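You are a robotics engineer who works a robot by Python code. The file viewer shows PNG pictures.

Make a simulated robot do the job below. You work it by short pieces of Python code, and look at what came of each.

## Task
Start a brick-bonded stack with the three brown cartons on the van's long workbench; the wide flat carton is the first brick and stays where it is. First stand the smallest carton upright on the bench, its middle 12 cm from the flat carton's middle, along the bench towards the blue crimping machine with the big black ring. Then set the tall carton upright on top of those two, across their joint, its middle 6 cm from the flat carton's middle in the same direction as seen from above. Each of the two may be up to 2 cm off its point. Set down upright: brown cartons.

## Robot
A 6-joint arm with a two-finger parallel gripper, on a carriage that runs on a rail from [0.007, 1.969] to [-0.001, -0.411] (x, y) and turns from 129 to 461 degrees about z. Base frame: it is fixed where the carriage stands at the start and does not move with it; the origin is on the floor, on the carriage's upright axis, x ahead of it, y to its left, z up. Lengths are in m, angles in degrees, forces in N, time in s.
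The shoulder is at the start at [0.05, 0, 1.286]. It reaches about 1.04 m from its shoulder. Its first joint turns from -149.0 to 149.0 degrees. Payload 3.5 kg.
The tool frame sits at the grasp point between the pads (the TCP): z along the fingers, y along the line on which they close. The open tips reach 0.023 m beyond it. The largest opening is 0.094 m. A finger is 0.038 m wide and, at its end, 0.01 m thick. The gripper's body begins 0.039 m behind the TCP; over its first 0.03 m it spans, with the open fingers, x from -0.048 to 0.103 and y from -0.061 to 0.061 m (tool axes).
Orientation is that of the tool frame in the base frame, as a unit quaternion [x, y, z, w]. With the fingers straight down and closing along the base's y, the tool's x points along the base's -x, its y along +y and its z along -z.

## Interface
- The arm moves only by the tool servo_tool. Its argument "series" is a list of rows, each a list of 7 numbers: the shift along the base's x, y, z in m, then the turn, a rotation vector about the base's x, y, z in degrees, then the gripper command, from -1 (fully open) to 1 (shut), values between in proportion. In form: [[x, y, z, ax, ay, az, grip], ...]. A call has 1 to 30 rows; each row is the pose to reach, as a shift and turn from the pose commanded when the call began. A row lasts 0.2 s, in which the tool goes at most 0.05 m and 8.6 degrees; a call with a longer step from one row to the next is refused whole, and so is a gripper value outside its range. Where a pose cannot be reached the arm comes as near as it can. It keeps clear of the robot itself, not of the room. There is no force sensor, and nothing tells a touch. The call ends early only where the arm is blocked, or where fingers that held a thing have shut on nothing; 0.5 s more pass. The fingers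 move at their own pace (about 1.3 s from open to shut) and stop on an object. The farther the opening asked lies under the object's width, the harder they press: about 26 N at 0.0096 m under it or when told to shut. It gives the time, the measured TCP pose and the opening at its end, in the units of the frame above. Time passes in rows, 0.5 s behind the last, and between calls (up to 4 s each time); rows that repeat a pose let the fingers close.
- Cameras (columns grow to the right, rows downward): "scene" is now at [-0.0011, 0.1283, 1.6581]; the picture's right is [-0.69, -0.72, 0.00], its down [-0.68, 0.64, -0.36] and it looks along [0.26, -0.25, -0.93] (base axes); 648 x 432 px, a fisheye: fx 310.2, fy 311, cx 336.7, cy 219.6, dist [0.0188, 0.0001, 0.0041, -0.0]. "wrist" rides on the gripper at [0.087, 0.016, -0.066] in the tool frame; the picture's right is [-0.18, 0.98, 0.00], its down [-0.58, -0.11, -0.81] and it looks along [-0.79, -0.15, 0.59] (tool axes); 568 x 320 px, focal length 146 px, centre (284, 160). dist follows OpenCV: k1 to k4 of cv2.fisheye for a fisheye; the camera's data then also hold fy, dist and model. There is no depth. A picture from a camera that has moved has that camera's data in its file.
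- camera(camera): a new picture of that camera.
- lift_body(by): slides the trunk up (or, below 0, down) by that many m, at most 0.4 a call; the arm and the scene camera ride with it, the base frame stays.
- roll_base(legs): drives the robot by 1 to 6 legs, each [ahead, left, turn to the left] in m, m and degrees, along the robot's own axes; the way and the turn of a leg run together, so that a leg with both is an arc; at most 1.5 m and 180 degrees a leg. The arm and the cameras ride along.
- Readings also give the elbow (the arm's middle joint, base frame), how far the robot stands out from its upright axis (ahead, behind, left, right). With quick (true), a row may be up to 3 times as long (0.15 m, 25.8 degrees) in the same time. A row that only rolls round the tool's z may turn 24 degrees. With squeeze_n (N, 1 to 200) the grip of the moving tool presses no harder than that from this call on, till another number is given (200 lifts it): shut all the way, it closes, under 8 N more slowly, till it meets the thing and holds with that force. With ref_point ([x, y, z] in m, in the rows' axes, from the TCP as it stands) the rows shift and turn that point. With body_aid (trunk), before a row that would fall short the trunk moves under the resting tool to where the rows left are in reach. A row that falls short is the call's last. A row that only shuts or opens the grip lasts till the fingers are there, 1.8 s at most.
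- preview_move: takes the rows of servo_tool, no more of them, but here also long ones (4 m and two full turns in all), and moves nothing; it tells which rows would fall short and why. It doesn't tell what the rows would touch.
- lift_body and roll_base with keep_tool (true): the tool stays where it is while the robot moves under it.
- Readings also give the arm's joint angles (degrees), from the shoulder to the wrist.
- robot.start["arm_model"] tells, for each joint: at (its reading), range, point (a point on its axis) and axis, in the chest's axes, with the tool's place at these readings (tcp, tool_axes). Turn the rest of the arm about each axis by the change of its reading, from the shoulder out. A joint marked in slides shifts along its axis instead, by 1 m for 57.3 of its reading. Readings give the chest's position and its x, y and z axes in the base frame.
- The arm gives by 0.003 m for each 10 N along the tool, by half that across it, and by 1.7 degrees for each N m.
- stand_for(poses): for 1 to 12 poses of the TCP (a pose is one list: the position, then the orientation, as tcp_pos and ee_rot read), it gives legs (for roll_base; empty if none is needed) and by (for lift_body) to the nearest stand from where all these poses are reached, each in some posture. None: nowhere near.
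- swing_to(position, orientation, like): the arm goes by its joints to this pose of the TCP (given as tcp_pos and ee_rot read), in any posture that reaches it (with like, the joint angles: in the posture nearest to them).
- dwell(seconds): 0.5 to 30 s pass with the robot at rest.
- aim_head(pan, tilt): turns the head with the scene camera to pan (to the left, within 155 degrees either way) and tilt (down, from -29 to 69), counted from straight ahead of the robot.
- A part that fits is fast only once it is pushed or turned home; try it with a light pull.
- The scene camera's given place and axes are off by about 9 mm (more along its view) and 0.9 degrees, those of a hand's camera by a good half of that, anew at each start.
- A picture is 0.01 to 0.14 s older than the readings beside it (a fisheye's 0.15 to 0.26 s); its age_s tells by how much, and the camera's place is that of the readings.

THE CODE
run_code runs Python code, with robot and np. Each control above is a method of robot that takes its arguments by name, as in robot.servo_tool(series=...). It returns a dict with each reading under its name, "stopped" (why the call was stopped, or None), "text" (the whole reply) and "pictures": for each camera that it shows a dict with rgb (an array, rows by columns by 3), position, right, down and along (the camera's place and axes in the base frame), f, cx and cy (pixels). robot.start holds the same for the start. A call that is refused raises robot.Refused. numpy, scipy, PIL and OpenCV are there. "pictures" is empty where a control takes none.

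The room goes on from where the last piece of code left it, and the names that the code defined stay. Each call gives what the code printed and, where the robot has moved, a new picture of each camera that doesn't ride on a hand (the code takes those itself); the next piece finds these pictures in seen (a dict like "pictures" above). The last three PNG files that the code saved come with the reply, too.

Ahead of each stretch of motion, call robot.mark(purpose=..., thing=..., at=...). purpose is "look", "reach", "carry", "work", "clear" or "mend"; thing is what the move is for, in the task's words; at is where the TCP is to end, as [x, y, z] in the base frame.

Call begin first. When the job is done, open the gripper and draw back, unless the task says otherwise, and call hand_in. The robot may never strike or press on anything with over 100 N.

Request:
begin()

```text
The code runs in /workdir/runs/start0.
t: 0.0
tcp_pos: [0.0713, -0.5374, 1.113]
ee_rot: [-0.001, 1.0, 0.0, 0.0]
finger_gap: 0.0939
joint angles: [87.7, 0.0, 4.0, 4.0, 0.0, -90.0, -87.7]
elbow: [0.0682, -0.4361, 1.2861]
trunk travel left (down, up): [-0.811, 0.159]
robot x, y, heading: [-0.0011, 0.0001, 0.1]
stands out: [0.218, 0.218, 2.179, 0.622]
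chest position: [0.0004, 0.0004, 1.285]
chest axes: [[1.0, 0.0, 0.0], [0.0, 1.0, 0.0], [0.0, 0.0, 1.0]]
head pan, tilt: [-43.6, 68.8]
at 0 s; pictures: scene
```

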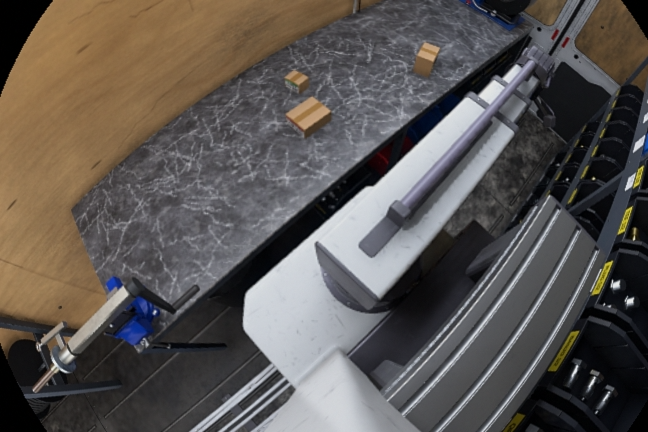

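```python
import pprint
s=robot.start
for k,v in s.items():
    if k!='pictures': print(k, ':', v)
p=s['pictures']['scene']
print({k:v for k,v in p.items() if k!='rgb'})
from PIL import Image
im=Image.fromarray(p['rgb']); im.resize((1944,1296),Image.LANCZOS).save('a.png')
im.crop((260,0,540,160)).resize((1680,960),Image.LANCZOS).save('b.png')
w=robot.camera(camera='wrist')
pw=w['pictures']['wrist']
print({k:v for k,v in pw.items() if k!='rgb'})
Image.fromarray(pw['rgb']).resize((1136,640),Image.LANCZOS).save('c.png')
```

```text
stopped : None
text : t: 0.0
tcp_pos: [0.0713, -0.5374, 1.113]
ee_rot: [-0.001, 1.0, 0.0, 0.0]
finger_gap: 0.0939
joint angles: [87.7, 0.0, 4.0, 4.0, 0.0, -90.0, -87.7]
elbow: [0.0682, -0.4361, 1.2861]
trunk travel left (down, up): [-0.811, 0.159]
robot x, y, heading: [-0.0011, 0.0001, 0.1]
stands out: [0.218, 0.218, 2.179, 0.622]
chest position: [0.0004, 0.0004, 1.285]
chest axes: [[1.0, 0.0, 0.0], [0.0, 1.0, 0.0], [0.0, 0.0, 1.0]]
head pan, tilt: [-43.6, 68.8]
t : 0.0
tcp_pos : [0.0713, -0.5374, 1.113]
ee_rot : [-0.001, 1.0, 0.0, 0.0]
finger_gap : 0.0939
joint angles : [87.7, 0.0, 4.0, 4.0, 0.0, -90.0, -87.7]
elbow : [0.0682, -0.4361, 1.2861]
trunk travel left (down, up) : [-0.811, 0.159]
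robot x, y, heading : [-0.0011, 0.0001, 0.1]
stands out : [0.218, 0.218, 2.179, 0.622]
chest position : [0.0004, 0.0004, 1.285]
chest axes : [[1.0, 0.0, 0.0], [0.0, 1.0, 0.0], [0.0, 0.0, 1.0]]
head pan, tilt : [-43.6, 68.8]
arm_model : {'at': [87.7, 0.0, 3.97, 3.97, -0.01, -89.99, -87.7], 'range': [[-147.0, 147.0], [0.0, 0.0], [0.0, 14.0], [0.0, 14.0], [-164.0, 164.0], [-115.0, 115.0], [-172.0, 172.0]], 'point': [[0.05, 0.0, -0.11], [0.05, 0.0, 0.0], [0.064, -0.349, 0.0], [0.0676, -0.4382, 0.0], [0.0676, -0.4382, 0.0], [0.0716, -0.5381, 0.0], [0.0716, -0.5381, -0.065]], 'axis': [[0.0, 0.0, -1.0], [0.0, 0.0, 0.0], [0.0401, -0.9992, 0.0], [0.0401, -0.9992, 0.0], [0.0401, -0.9992, 0.0], [-0.9992, -0.0401, 0.0001], [-0.0001, -0.0002, -1.0]], 'slides': [False, False, True, True, False, False, False], 'tcp': [0.0716, -0.5381, -0.172], 'tool_axes': [[-1.0, 0.0001, 0.0001], [0.0001, 1.0, -0.0002], [-0.0001, -0.0002, -1.0]]}
{'position': array([-1.1000e-03,  1.2830e-01,  1.6581e+00]), 'right': array([-0.6892, -0.7246,  0.    ]), 'down': array([-0.6753,  0.6423, -0.3624]), 'along': array([ 0.2626, -0.2497, -0.932 ]), 'f': 310.2, 'cx': 336.7, 'cy': 219.6, 'fy': 311.0, 'dist': array([ 0.0188,  0.0001,  0.0041, -0.    ]), 'model': 'fisheye', 'age_s': 0.211}
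{'position': array([-0.0171, -0.5229,  1.1793]), 'right': array([1.846e-01, 9.828e-01, 4.000e-04]), 'down': array([ 0.5805, -0.1094,  0.807 ]), 'along': array([ 0.7931, -0.1487, -0.5907]), 'f': 146.5, 'cx': 284.0, 'cy': 160.0, 'age_s': 0.027}
at 0 s; pictures: a.png, b.png, c.png
```

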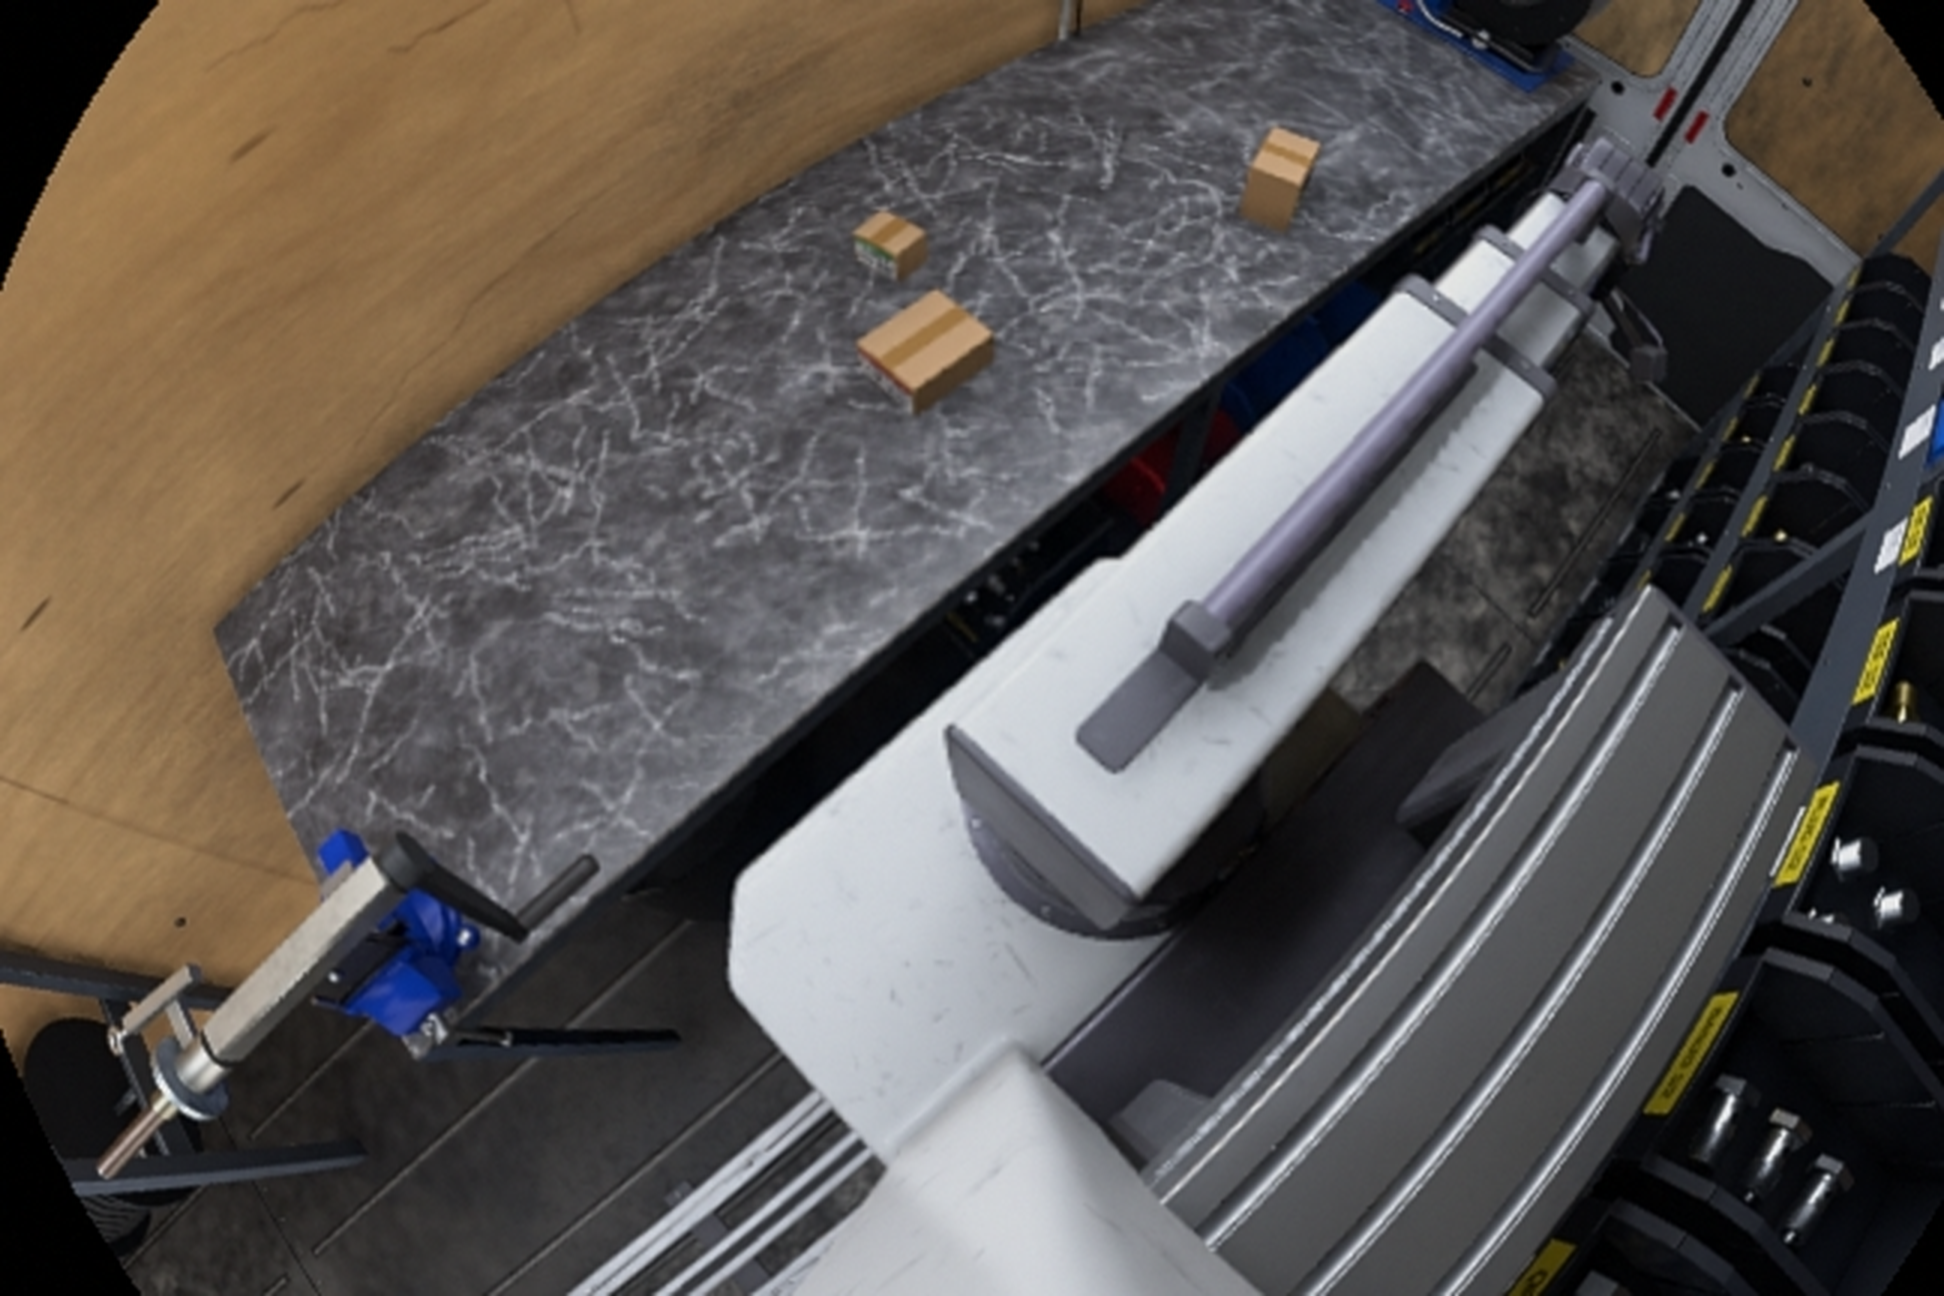

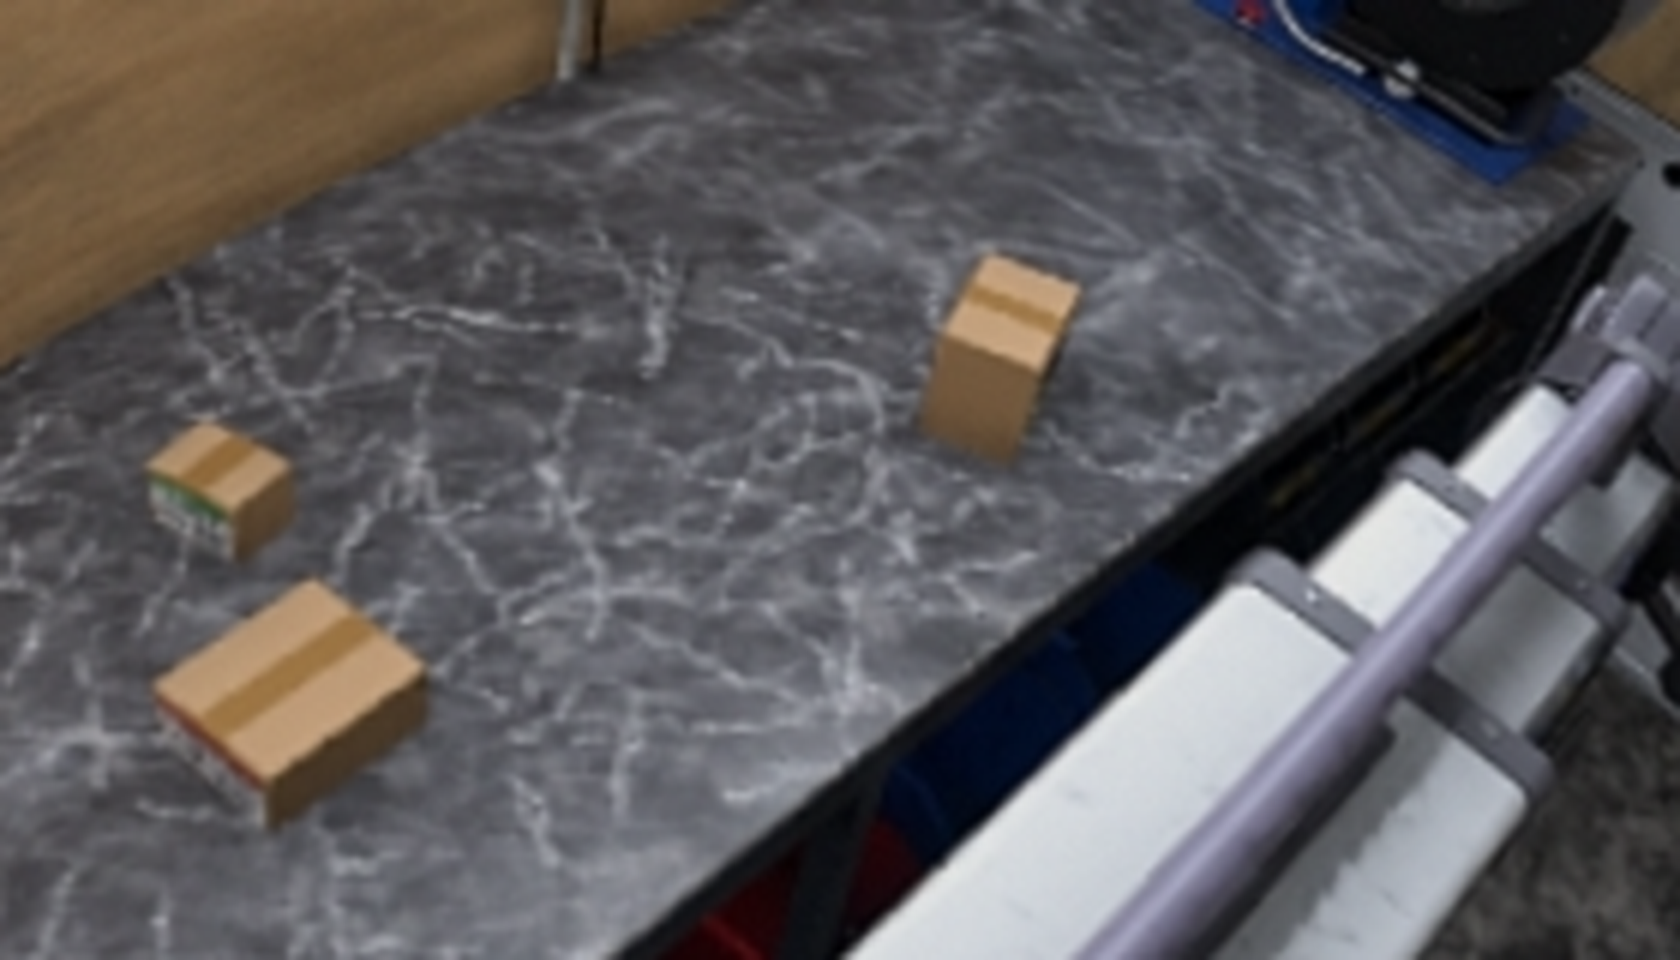

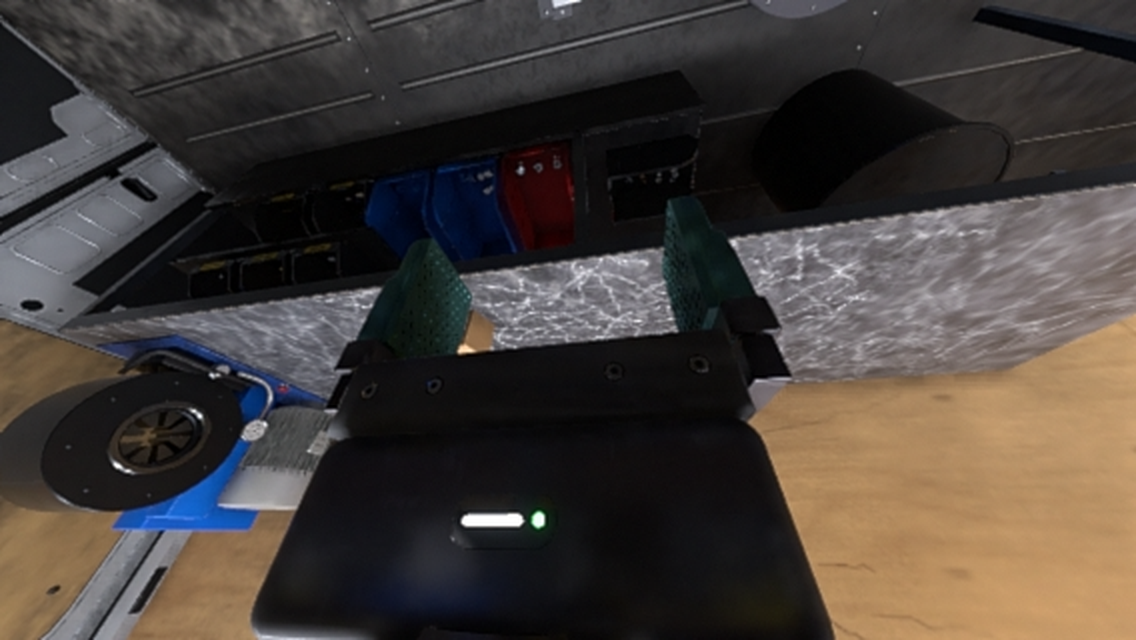

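```python
import cv2
from scipy.optimize import least_squares
from scipy.spatial.transform import Rotation as Rot
def Rm(p): 
    M=np.array([p['right'],p['down'],p['along']],float).T
    U,_,V=np.linalg.svd(M); return U@V
def ray(p,u,v):
    if p.get('model')=='fisheye':
        x=(u-p['cx'])/p['f']; y=(v-p['cy'])/p['fy']; td=np.hypot(x,y); th=td;k=p['dist']
        for i in range(20): th=td/(1+k[0]*th**2+k[1]*th**4+k[2]*th**6+k[3]*th**8)
        d=np.array([x/td*np.sin(th),y/td*np.sin(th),np.cos(th)])
    else:
        d=np.array([(u-p['cx'])/p['f'],(v-p['cy'])/p['f'],1.]);d/=np.linalg.norm(d)
    return Rm(p)@d
def proj(p,X):
    X=np.atleast_2d(X); c=(X-p['position'])@Rm(p)
    if p.get('model')=='fisheye':
        r=np.hypot(c[:,0],c[:,1]); th=np.arctan2(r,c[:,2]);k=p['dist']
        td=th*(1+k[0]*th**2+k[1]*th**4+k[2]*th**6+k[3]*th**8)
        return np.c_[p['cx']+p['f']*td*c[:,0]/r,p['cy']+p['fy']*td*c[:,1]/r]
    return np.c_[p['cx']+p['f']*c[:,0]/c[:,2],p['cy']+p['f']*c[:,1]/c[:,2]]
def onz(p,u,v,z):
    d=ray(p,u,v); return p['position']+d*(z-p['position'][2])/d[2]
def crop(p,box,k,name):
    im=Image.fromarray(p['rgb']).crop(box); im=im.resize((im.width*k,im.height*k),Image.BICUBIC); im.save(name); return im
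S0=p; W0=pw
for z in [0.8,0.85,0.9,0.95,1.0]:
    print(z)
    print(' scene',[onz(S0,u/3-.5,v/3-.5,z).round(3)[:2].tolist() for u,v in [(620,874),(900,628),(1200,385),(1400,237),(1598,82)]])
    print(' wrist',[onz(W0,u/2-.5,v/2-.5,z).round(3)[:2].tolist() for u,v in [(1130,181),(900,216),(600,255),(300,298),(62,329)]])
crop(S0,(270,55,350,150),14,'a.png');crop(S0,(395,25,465,95),14,'b.png');crop(W0,(180,110,340,200),8,'c.png')
print(robot.preview_move(series=[[0.3,0.2,0,0,0,0,-1],[0.45,0.4,0,0,0,0,-1],[0.45,0.4,-0.2,0,0,0,-1]])['text'])
```

```text
0.8
 scene [[0.342, 0.328], [0.343, -0.044], [0.339, -0.499], [0.326, -0.938], [0.327, -1.77]]
 wrist [[0.321, 0.171], [0.325, -0.091], [0.318, -0.533], [0.318, -1.127], [0.309, -1.757]]
0.85
 scene [[0.322, 0.316], [0.323, -0.034], [0.319, -0.463], [0.307, -0.876], [0.308, -1.66]]
 wrist [[0.276, 0.08], [0.28, -0.148], [0.274, -0.531], [0.274, -1.047], [0.266, -1.594]]
0.9
 scene [[0.302, 0.305], [0.303, -0.024], [0.299, -0.426], [0.288, -0.814], [0.289, -1.549]]
 wrist [[0.232, -0.012], [0.235, -0.205], [0.229, -0.53], [0.23, -0.968], [0.223, -1.432]]
0.95
 scene [[0.282, 0.293], [0.283, -0.014], [0.279, -0.39], [0.269, -0.752], [0.27, -1.438]]
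 wrist [[0.187, -0.103], [0.19, -0.262], [0.185, -0.529], [0.185, -0.888], [0.18, -1.269]]
1.0
 scene [[0.262, 0.282], [0.263, -0.004], [0.259, -0.353], [0.25, -0.69], [0.251, -1.328]]
 wrist [[0.143, -0.195], [0.145, -0.319], [0.141, -0.528], [0.141, -0.809], [0.137, -1.106]]
would fall short: row 3 (row 3: the arm can't take that pose from this posture; short by 0.199 m and 0.0 degrees; the last pose is in reach with the trunk moved by -0.2 m; with body_aid the robot looks for a place from which the rows are in reach)
at 0 s; pictures: scene, a.png, b.png, c.png
```

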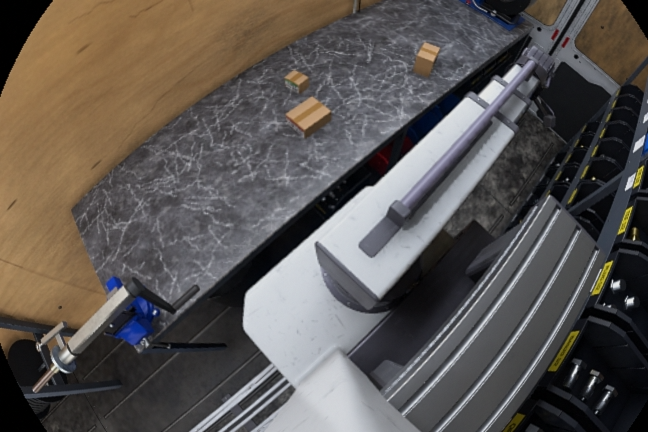

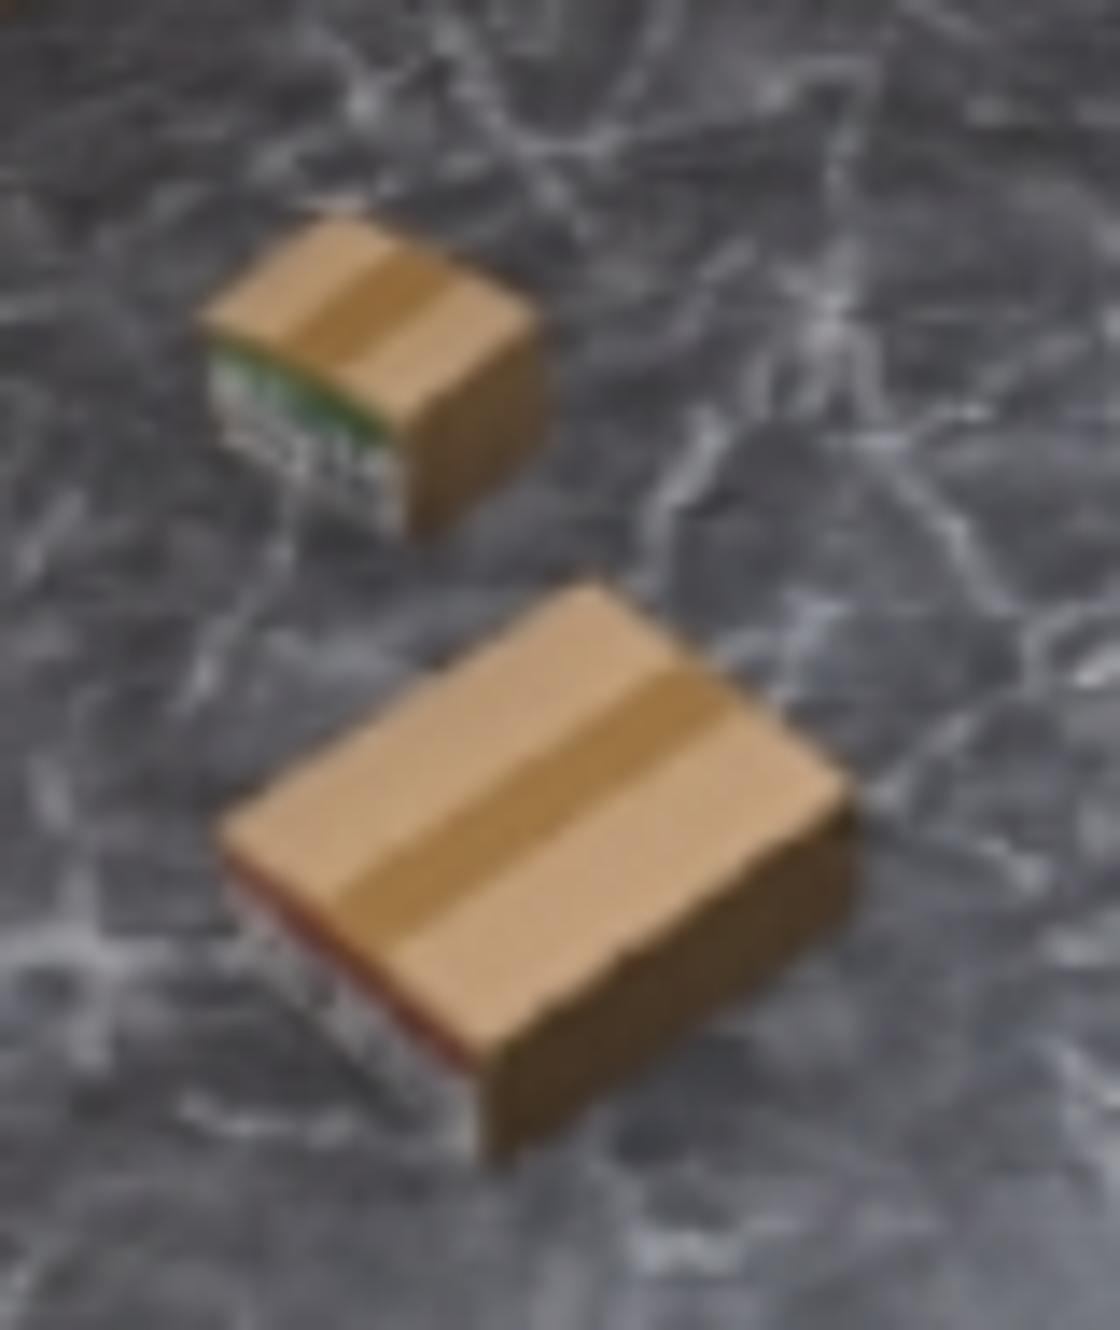

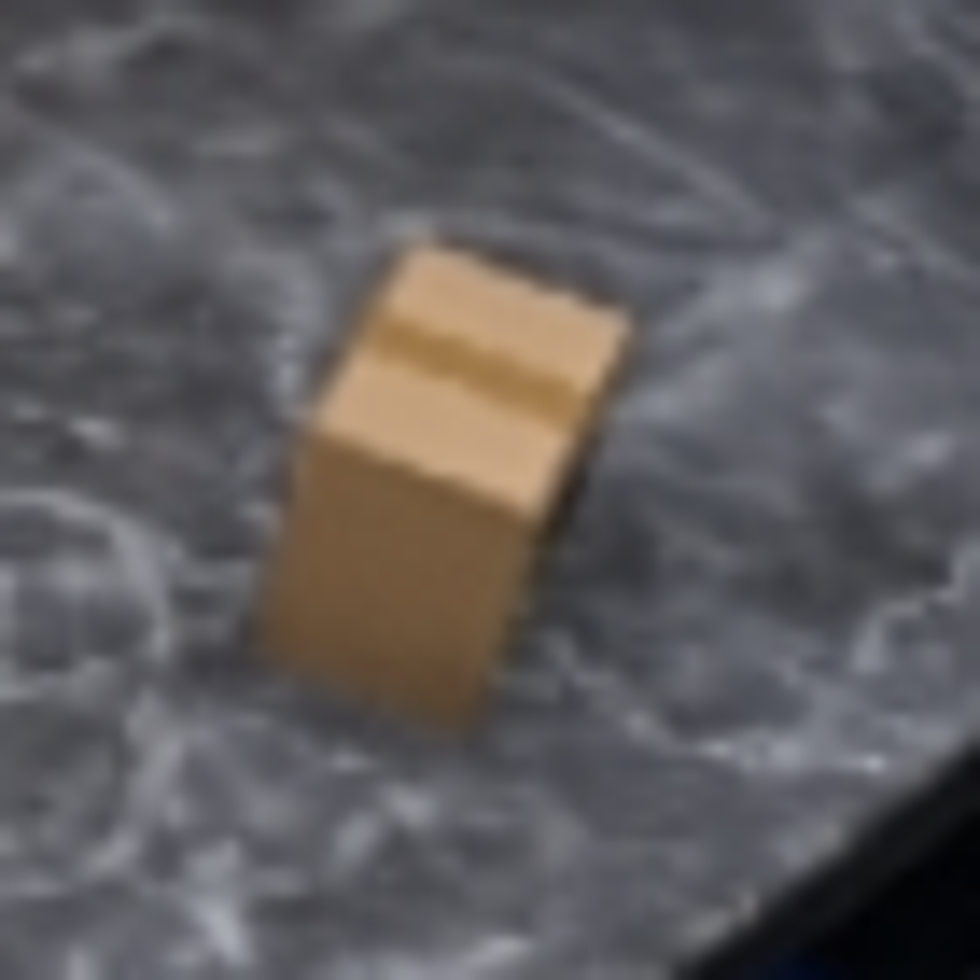

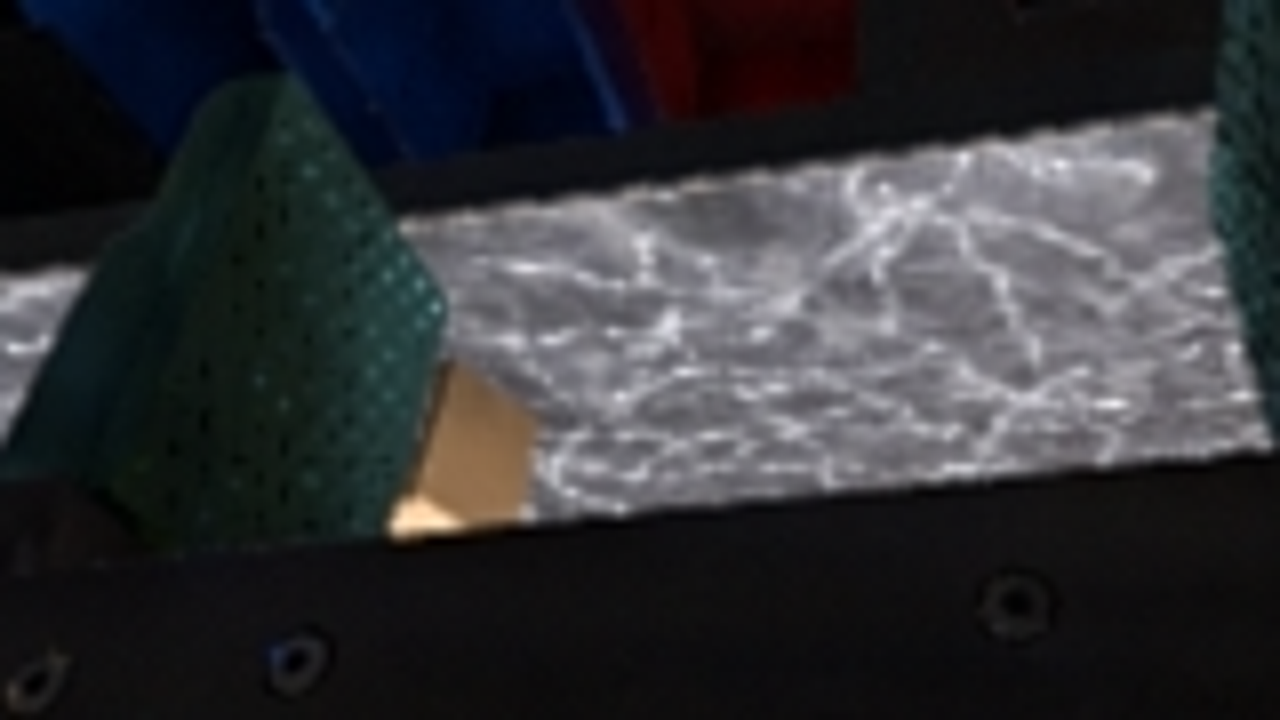

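```python
def corners(b,z0):
    x,y,yaw,a,bb,h=b; c,s_=np.cos(np.radians(yaw)),np.sin(np.radians(yaw))
    out={}
    for i in(-1,1):
        for j in(-1,1):
            for k in(0,1):
                out[(i,j,k)]=np.array([x+c*i*a/2-s_*j*bb/2,y+s_*i*a/2+c*j*bb/2,z0+k*h])
    return out
def px(o,k,u,v): return (o[0]+u/k-.5,o[1]+v/k-.5)
obs0={'small':{(1,1,1):(195,320),(1,-1,1):(340,207),(-1,-1,1):(545,318),(-1,1,1):(400,428),(-1,1,0):(420,555),(1,1,0):(222,445),(-1,-1,0):(556,440)},
'flat':{(1,1,1):(213,835),(1,-1,1):(592,575),(-1,-1,1):(857,783),(-1,1,1):(480,1060),(-1,1,0):(492,1178),(-1,-1,0):(860,900)},
'tall':{(1,1,1):(306,428),(1,-1,1):(418,238),(-1,-1,1):(637,318),(-1,1,1):(532,515),(-1,1,0):(468,745),(1,1,0):(248,655)}}
for n in obs0:
    o=(395,25) if n=='tall' else (270,55)
    obs0[n]={k:px(o,14,*v) for k,v in obs0[n].items()}
B={}
for z0 in (0.77,0.79,0.78):
  for n,ob in obs0.items():
    def f(b):
        C=corners(b,z0); return np.concatenate([proj(S0,C[k])[0]-v for k,v in ob.items()])
    r=least_squares(f,[0.5,-0.2,0,.08,.08,.06]); B[n]=r.x; print(z0,n,r.x.round(4),np.abs(r.fun).max().round(2))
def ortho(p,z,x0=0.25,x1=1.0,y0=-1.0,y1=0.3,res=0.001):
    ys=np.arange(y1,y0,-res); xs=np.arange(x1,x0,-res)
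    Y,X=np.meshgrid(ys,xs); P=np.c_[X.ravel(),Y.ravel(),np.full(X.size,z)]
    uv=proj(p,P).reshape(*X.shape,2).astype(np.float32)
    im=cv2.remap(p['rgb'],uv[...,0],uv[...,1],cv2.INTER_CUBIC)
    if p.get('model')!='fisheye': im[(((P-p['position'])@Rm(p))[:,2]<0).reshape(X.shape)]=0
    return im
Image.fromarray(np.vstack([ortho(S0,0.78),ortho(W0,0.78)])).save('a.png')
print([onz(S0,u/3-.5,v/3-.5,.78).round(3)[:2].tolist() for u,v in [(216,630),(500,374),(800,175),(1060,40)]])
print([onz(W0,*px((180,110),8,u,v),.78).round(3) for u,v in [(453,362),(537,420)]], corners(B['tall'],.78)[(-1,1,0)],corners(B['tall'],.78)[(1,1,0)])
```

```text
0.77 small [ 0.7715 -0.3887  7.7398  0.078   0.058   0.0497] 0.22
0.77 flat [ 0.5995 -0.302   0.3371  0.1028  0.1272  0.0481] 0.24
0.77 tall [ 0.5018 -0.8728 19.2806  0.071   0.1161  0.092 ] 0.23
0.79 small [ 0.7541 -0.377   7.7398  0.0762  0.0567  0.0486] 0.22
0.79 flat [ 0.5859 -0.2923  0.3371  0.1005  0.1243  0.047 ] 0.24
0.79 tall [ 0.4905 -0.8502 19.2806  0.0694  0.1135  0.09  ] 0.23
0.78 small [ 0.7628 -0.3829  7.7398  0.0771  0.0573  0.0491] 0.22
0.78 flat [ 0.5927 -0.2972  0.3371  0.1016  0.1257  0.0475] 0.24
0.78 tall [ 0.4961 -0.8615 19.2806  0.0702  0.1148  0.091 ] 0.23
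[[1.019, 0.641], [1.018, 0.107], [1.007, -0.405], [1.003, -0.94]]
[array([ 0.442, -0.823,  0.78 ]), array([ 0.502, -0.799,  0.78 ])] [ 0.44403562 -0.8189303   0.78      ] [ 0.51033773 -0.79573685  0.78      ]
at 0 s; pictures: a.png
```

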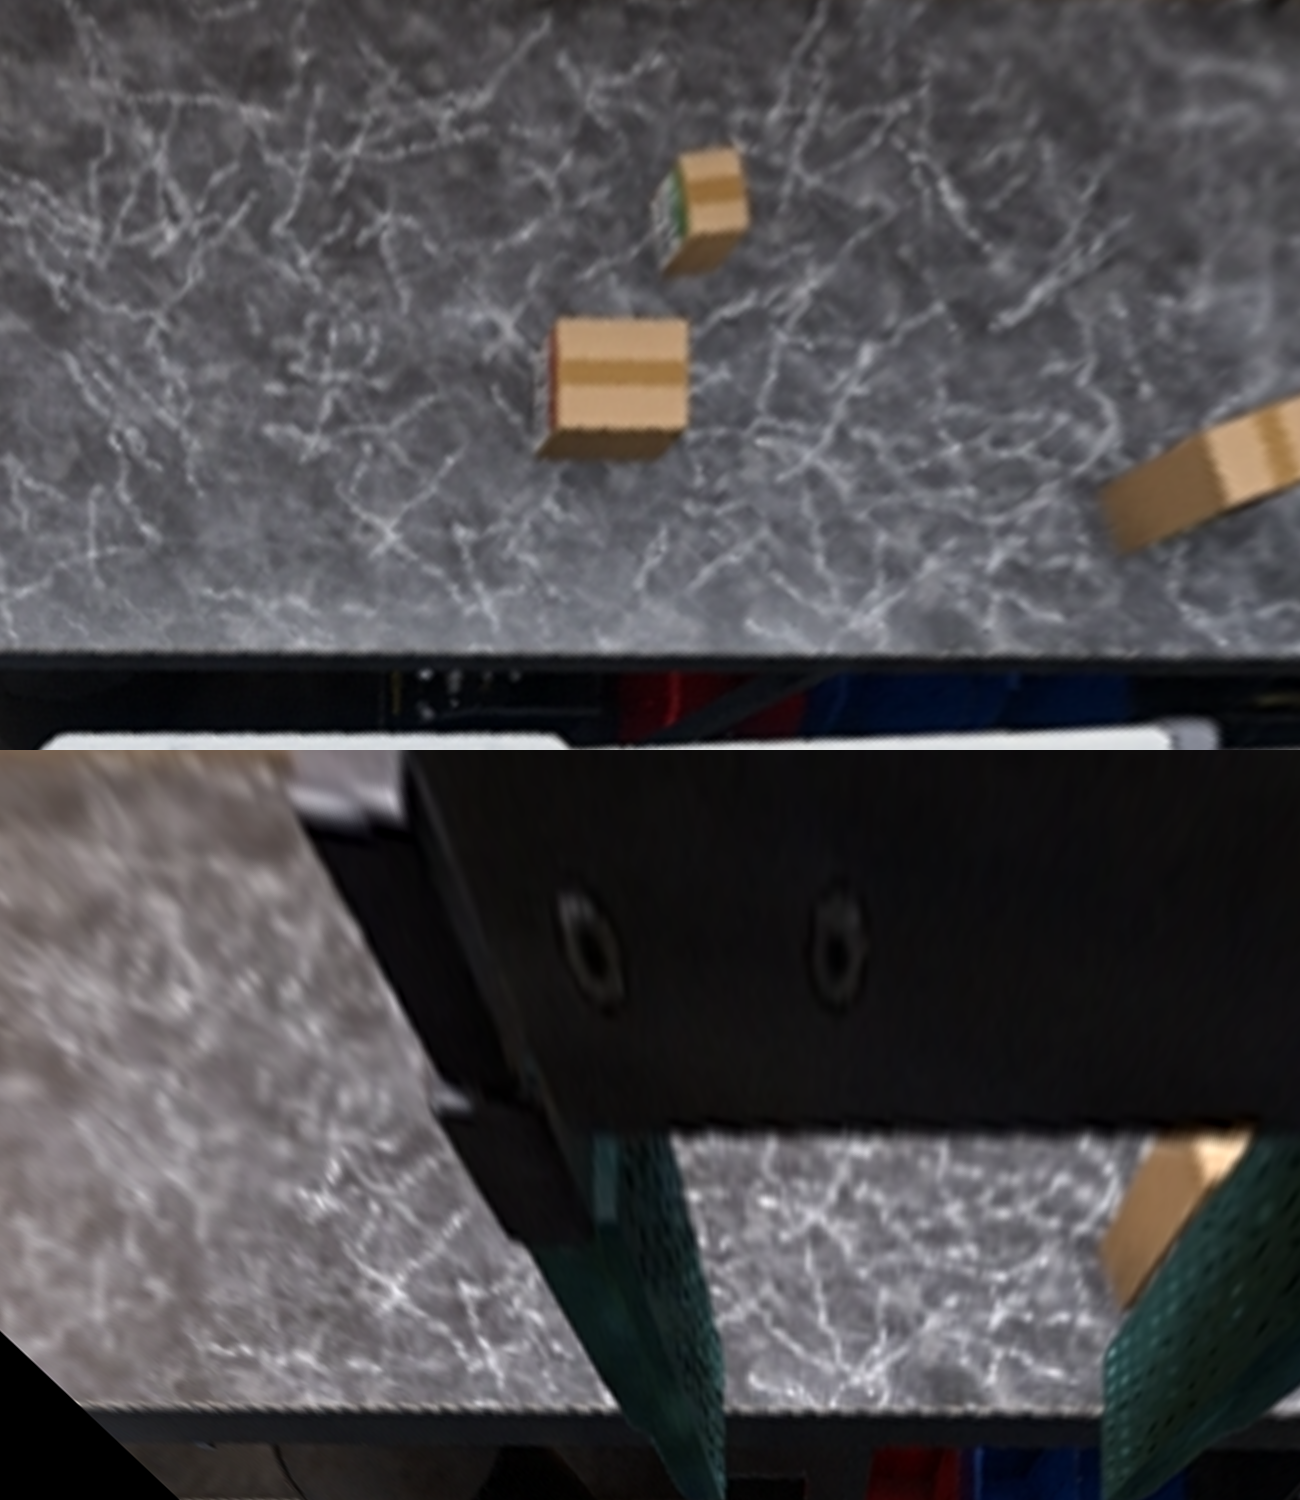

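```python
def quat(yaw): return (Rot.from_euler('z',yaw,degrees=True)*Rot.from_quat([0,1,0,0])).as_quat().tolist()
print(robot.stand_for(poses=[[.763,-.383,.81]+quat(7.7),[.593,-.417,.81]+quat(-90),[.496,-.8615,.81]+quat(-70.7)])['text'])
print(robot.preview_move(series=[[0,0,-0.01,0,0,0,-1],[0,0,-0.03,0,0,0,-1]])['text'])
robot.mark(purpose='reach',thing='smallest carton',at=[0.763,-0.383,0.81])
r=robot.roll_base(legs=[[0,-0.22,0]]); print(r['text'])
S1=robot.camera(camera='scene')['pictures']['scene']; W1=robot.camera(camera='wrist')['pictures']['wrist']
Image.fromarray(np.vstack([ortho(S1,0.78),ortho(W1,0.78)])).save('a.png')
```

```text
legs: None
by: None
would fall short: row 1, 2 (row 1: the arm can't take that pose from this posture; short by 0.01 m and 0.0 degrees; no clear posture reaches the last pose from here; with body_aid the robot looks for a place from which the rows are in reach)
t: 2.0
tcp_pos: [0.0692, -0.757, 1.1142]
ee_rot: [0.0, 1.0, 0.0, 0.0]
finger_gap: 0.0939
joint angles: [87.7, 0.0, 4.0, 4.0, 0.0, -90.0, -87.7]
elbow: [0.0652, -0.6553, 1.283]
trunk travel left (down, up): [-0.811, 0.159]
robot x, y, heading: [0.0005, -0.2201, -0.3]
stands out: [0.218, 0.218, 2.398, 0.599]
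chest position: [-0.0009, -0.2176, 1.2855]
chest axes: [[1.0, -0.0013, -0.0001], [0.0013, 1.0, 0.0002], [0.0001, -0.0002, 1.0]]
head pan, tilt: [-43.6, 68.8]
at 2 s; pictures: scene, a.png
```

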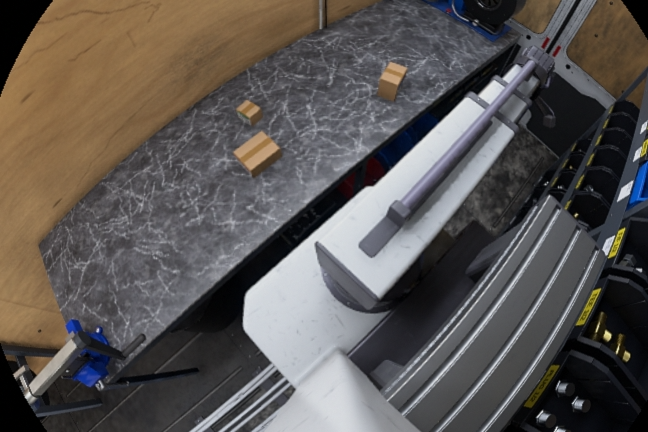

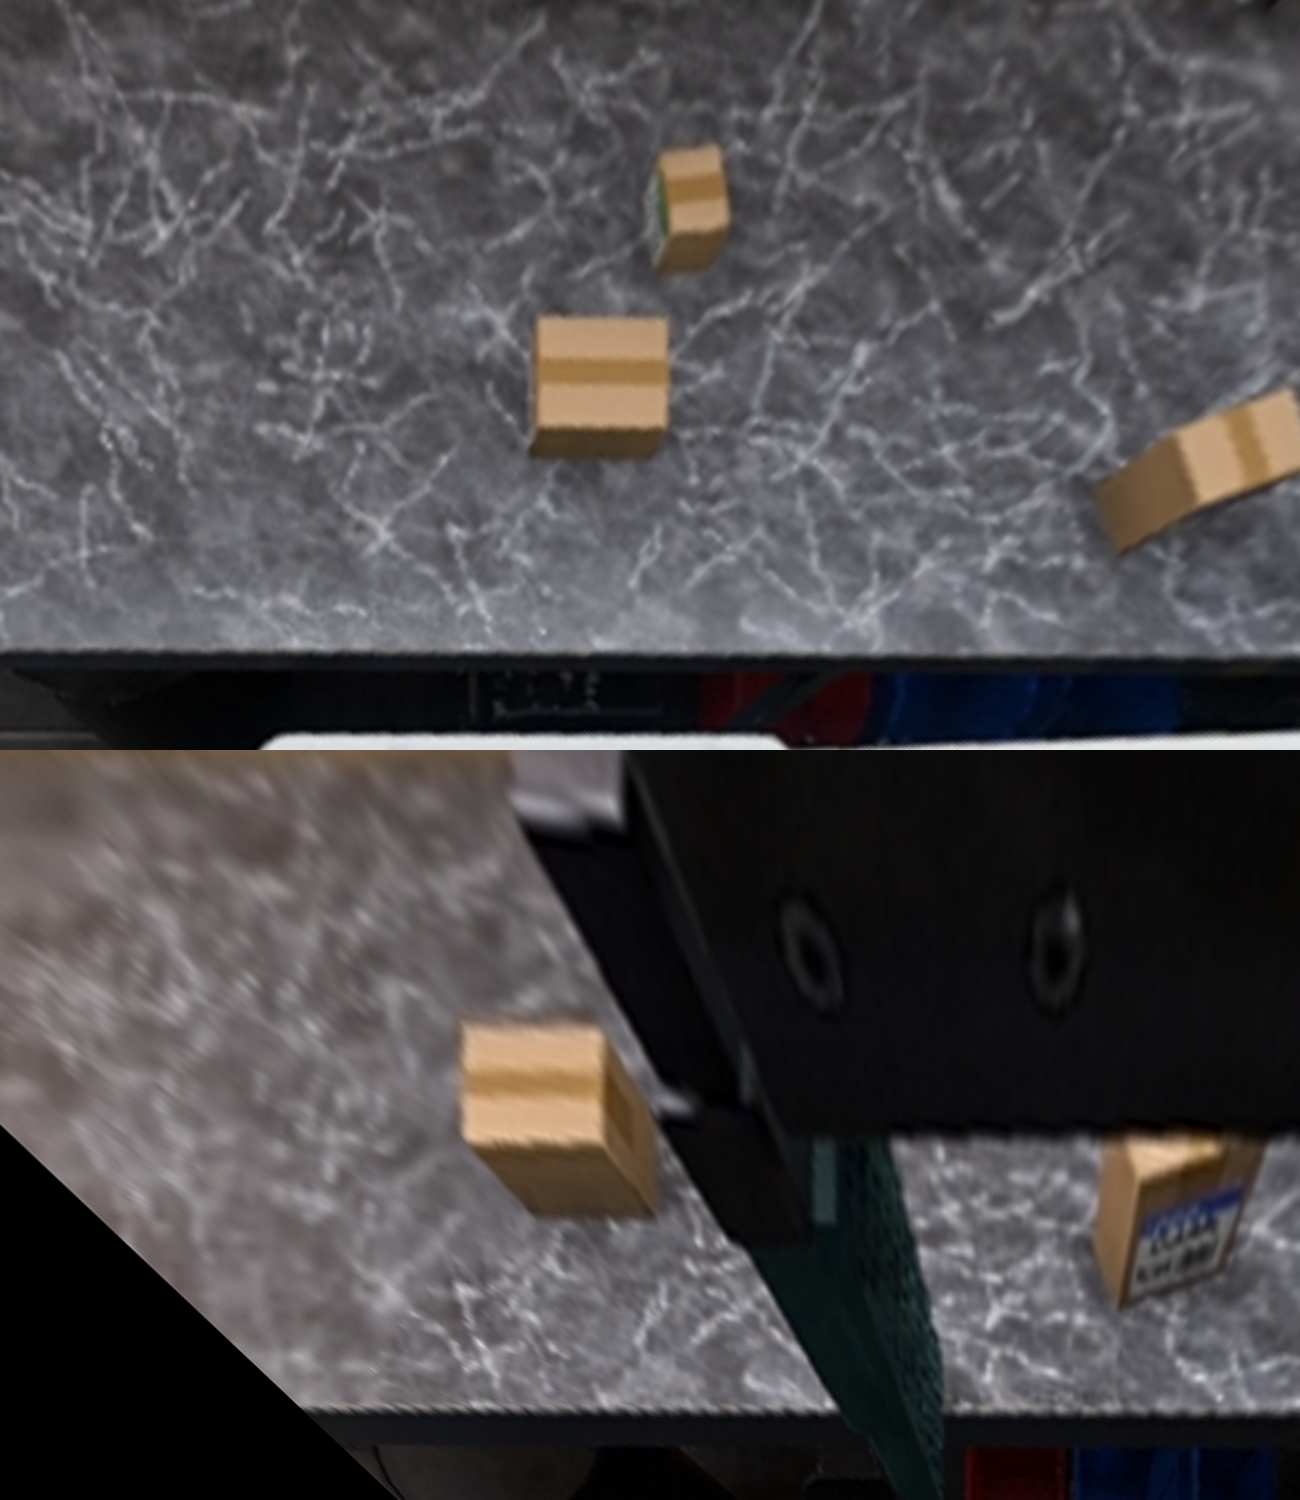

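```python
st={'r':r}
def yaw_of(r):
    M=Rot.from_quat(r['ee_rot']).as_matrix(); return np.degrees(np.arctan2(-M[0,1],M[1,1]))
def rows_to(x,y,yaw,grip,vmax=0.045,wmax=7.5):
    r=st['r']; d=np.array([x,y])-np.array(r['tcp_pos'][:2]); a=(yaw-yaw_of(r)+180)%360-180
    for n in range(2,31):
        t=(np.arange(n)+.5)/n; w=np.minimum(1,np.minimum(t,1-t)/0.22); sN=np.cumsum(w)/w.sum()
        m=(w/w.sum()).max()
        if m*np.linalg.norm(d)<=vmax and m*abs(a)<=wmax: break
    return [[float(d[0]*q),float(d[1]*q),0,0,0,float(a*q),grip] for q in sN]
def show(r):
    st['r']=r; print({k:r[k] for k in('stopped','t','tcp_pos','ee_rot','finger_gap','joint angles','trunk travel left (down, up)')},'yaw',round(yaw_of(r),1))
def pics(): return robot.camera(camera='scene')['pictures']['scene'],robot.camera(camera='wrist')['pictures']['wrist']
def overlay(p,z0,k=3,box=None,name=None,BB=None):
    im=cv2.resize(p['rgb'],None,fx=k,fy=k,interpolation=cv2.INTER_CUBIC)
    for n,b in (BB or B).items():
        C=corners(b,z0)
        if min(((c-p['position'])@p['along']) for c in C.values())<0.005: continue
        for a in C:
            for c in C:
                if a<c and sum(i!=j for i,j in zip(a,c))==1:
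                    uv=(proj(p,np.linspace(C[a],C[c],6))+.5)*k-.5
                    cv2.polylines(im,[np.round(uv).astype(np.int32)],False,(0,255,0),1,cv2.LINE_AA)
    im=Image.fromarray(im)
    if box: im=im.crop([v*k for v in box])
    im.save(name)
t=np.array(r['tcp_pos'])
print(robot.preview_move(series=[[x-t[0],y-t[1],0,0,0,a,-1] for x,y,a in [(.76,-.38,7.7),(.59,-.415,-90),(.496,-.86,-70.7),(.59,-.355,-90)]])['text'])
rows=rows_to(0.758,-0.380,7.7,-1); print(len(rows)); pv=robot.preview_move(series=rows)['text']; print(pv)
```

```text
every row is in reach
23
every row is in reach
at 2 s; pictures: scene
```

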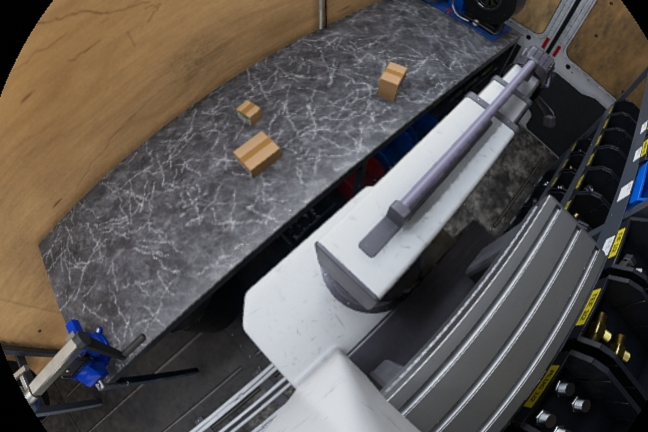

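```python
robot.mark(purpose='reach',thing='smallest carton',at=[0.758,-0.380,0.81])
show(robot.servo_tool(series=rows))
S2,W2=pics()
assert st['r']['stopped'] is None
show(robot.lift_body(by=-0.22))
S3,W3=pics()
overlay(W2,.78,name='a.png');overlay(W3,.78,name='b.png');overlay(S3,.78,k=6,box=(160,10,440,170),name='c.png')
```

```text
{'stopped': None, 't': 6.9, 'tcp_pos': [0.7585, -0.3809, 1.1139], 'ee_rot': [-0.067, 0.998, 0.0, -0.003], 'finger_gap': 0.0939, 'joint angles': [12.7, 0.0, 9.4, 9.4, -0.2, -90.3, -20.4], 'trunk travel left (down, up)': [-0.811, 0.159]} yaw 7.7
{'stopped': None, 't': 9.7, 'tcp_pos': [0.7594, -0.3801, 0.8941], 'ee_rot': [-0.067, 0.998, 0.0, -0.003], 'finger_gap': 0.0939, 'joint angles': [12.7, 0.0, 9.4, 9.4, -0.1, -90.2, -20.4], 'trunk travel left (down, up)': [-0.591, 0.379]} yaw 7.7
at 10 s; pictures: scene, a.png, b.png, c.png
```

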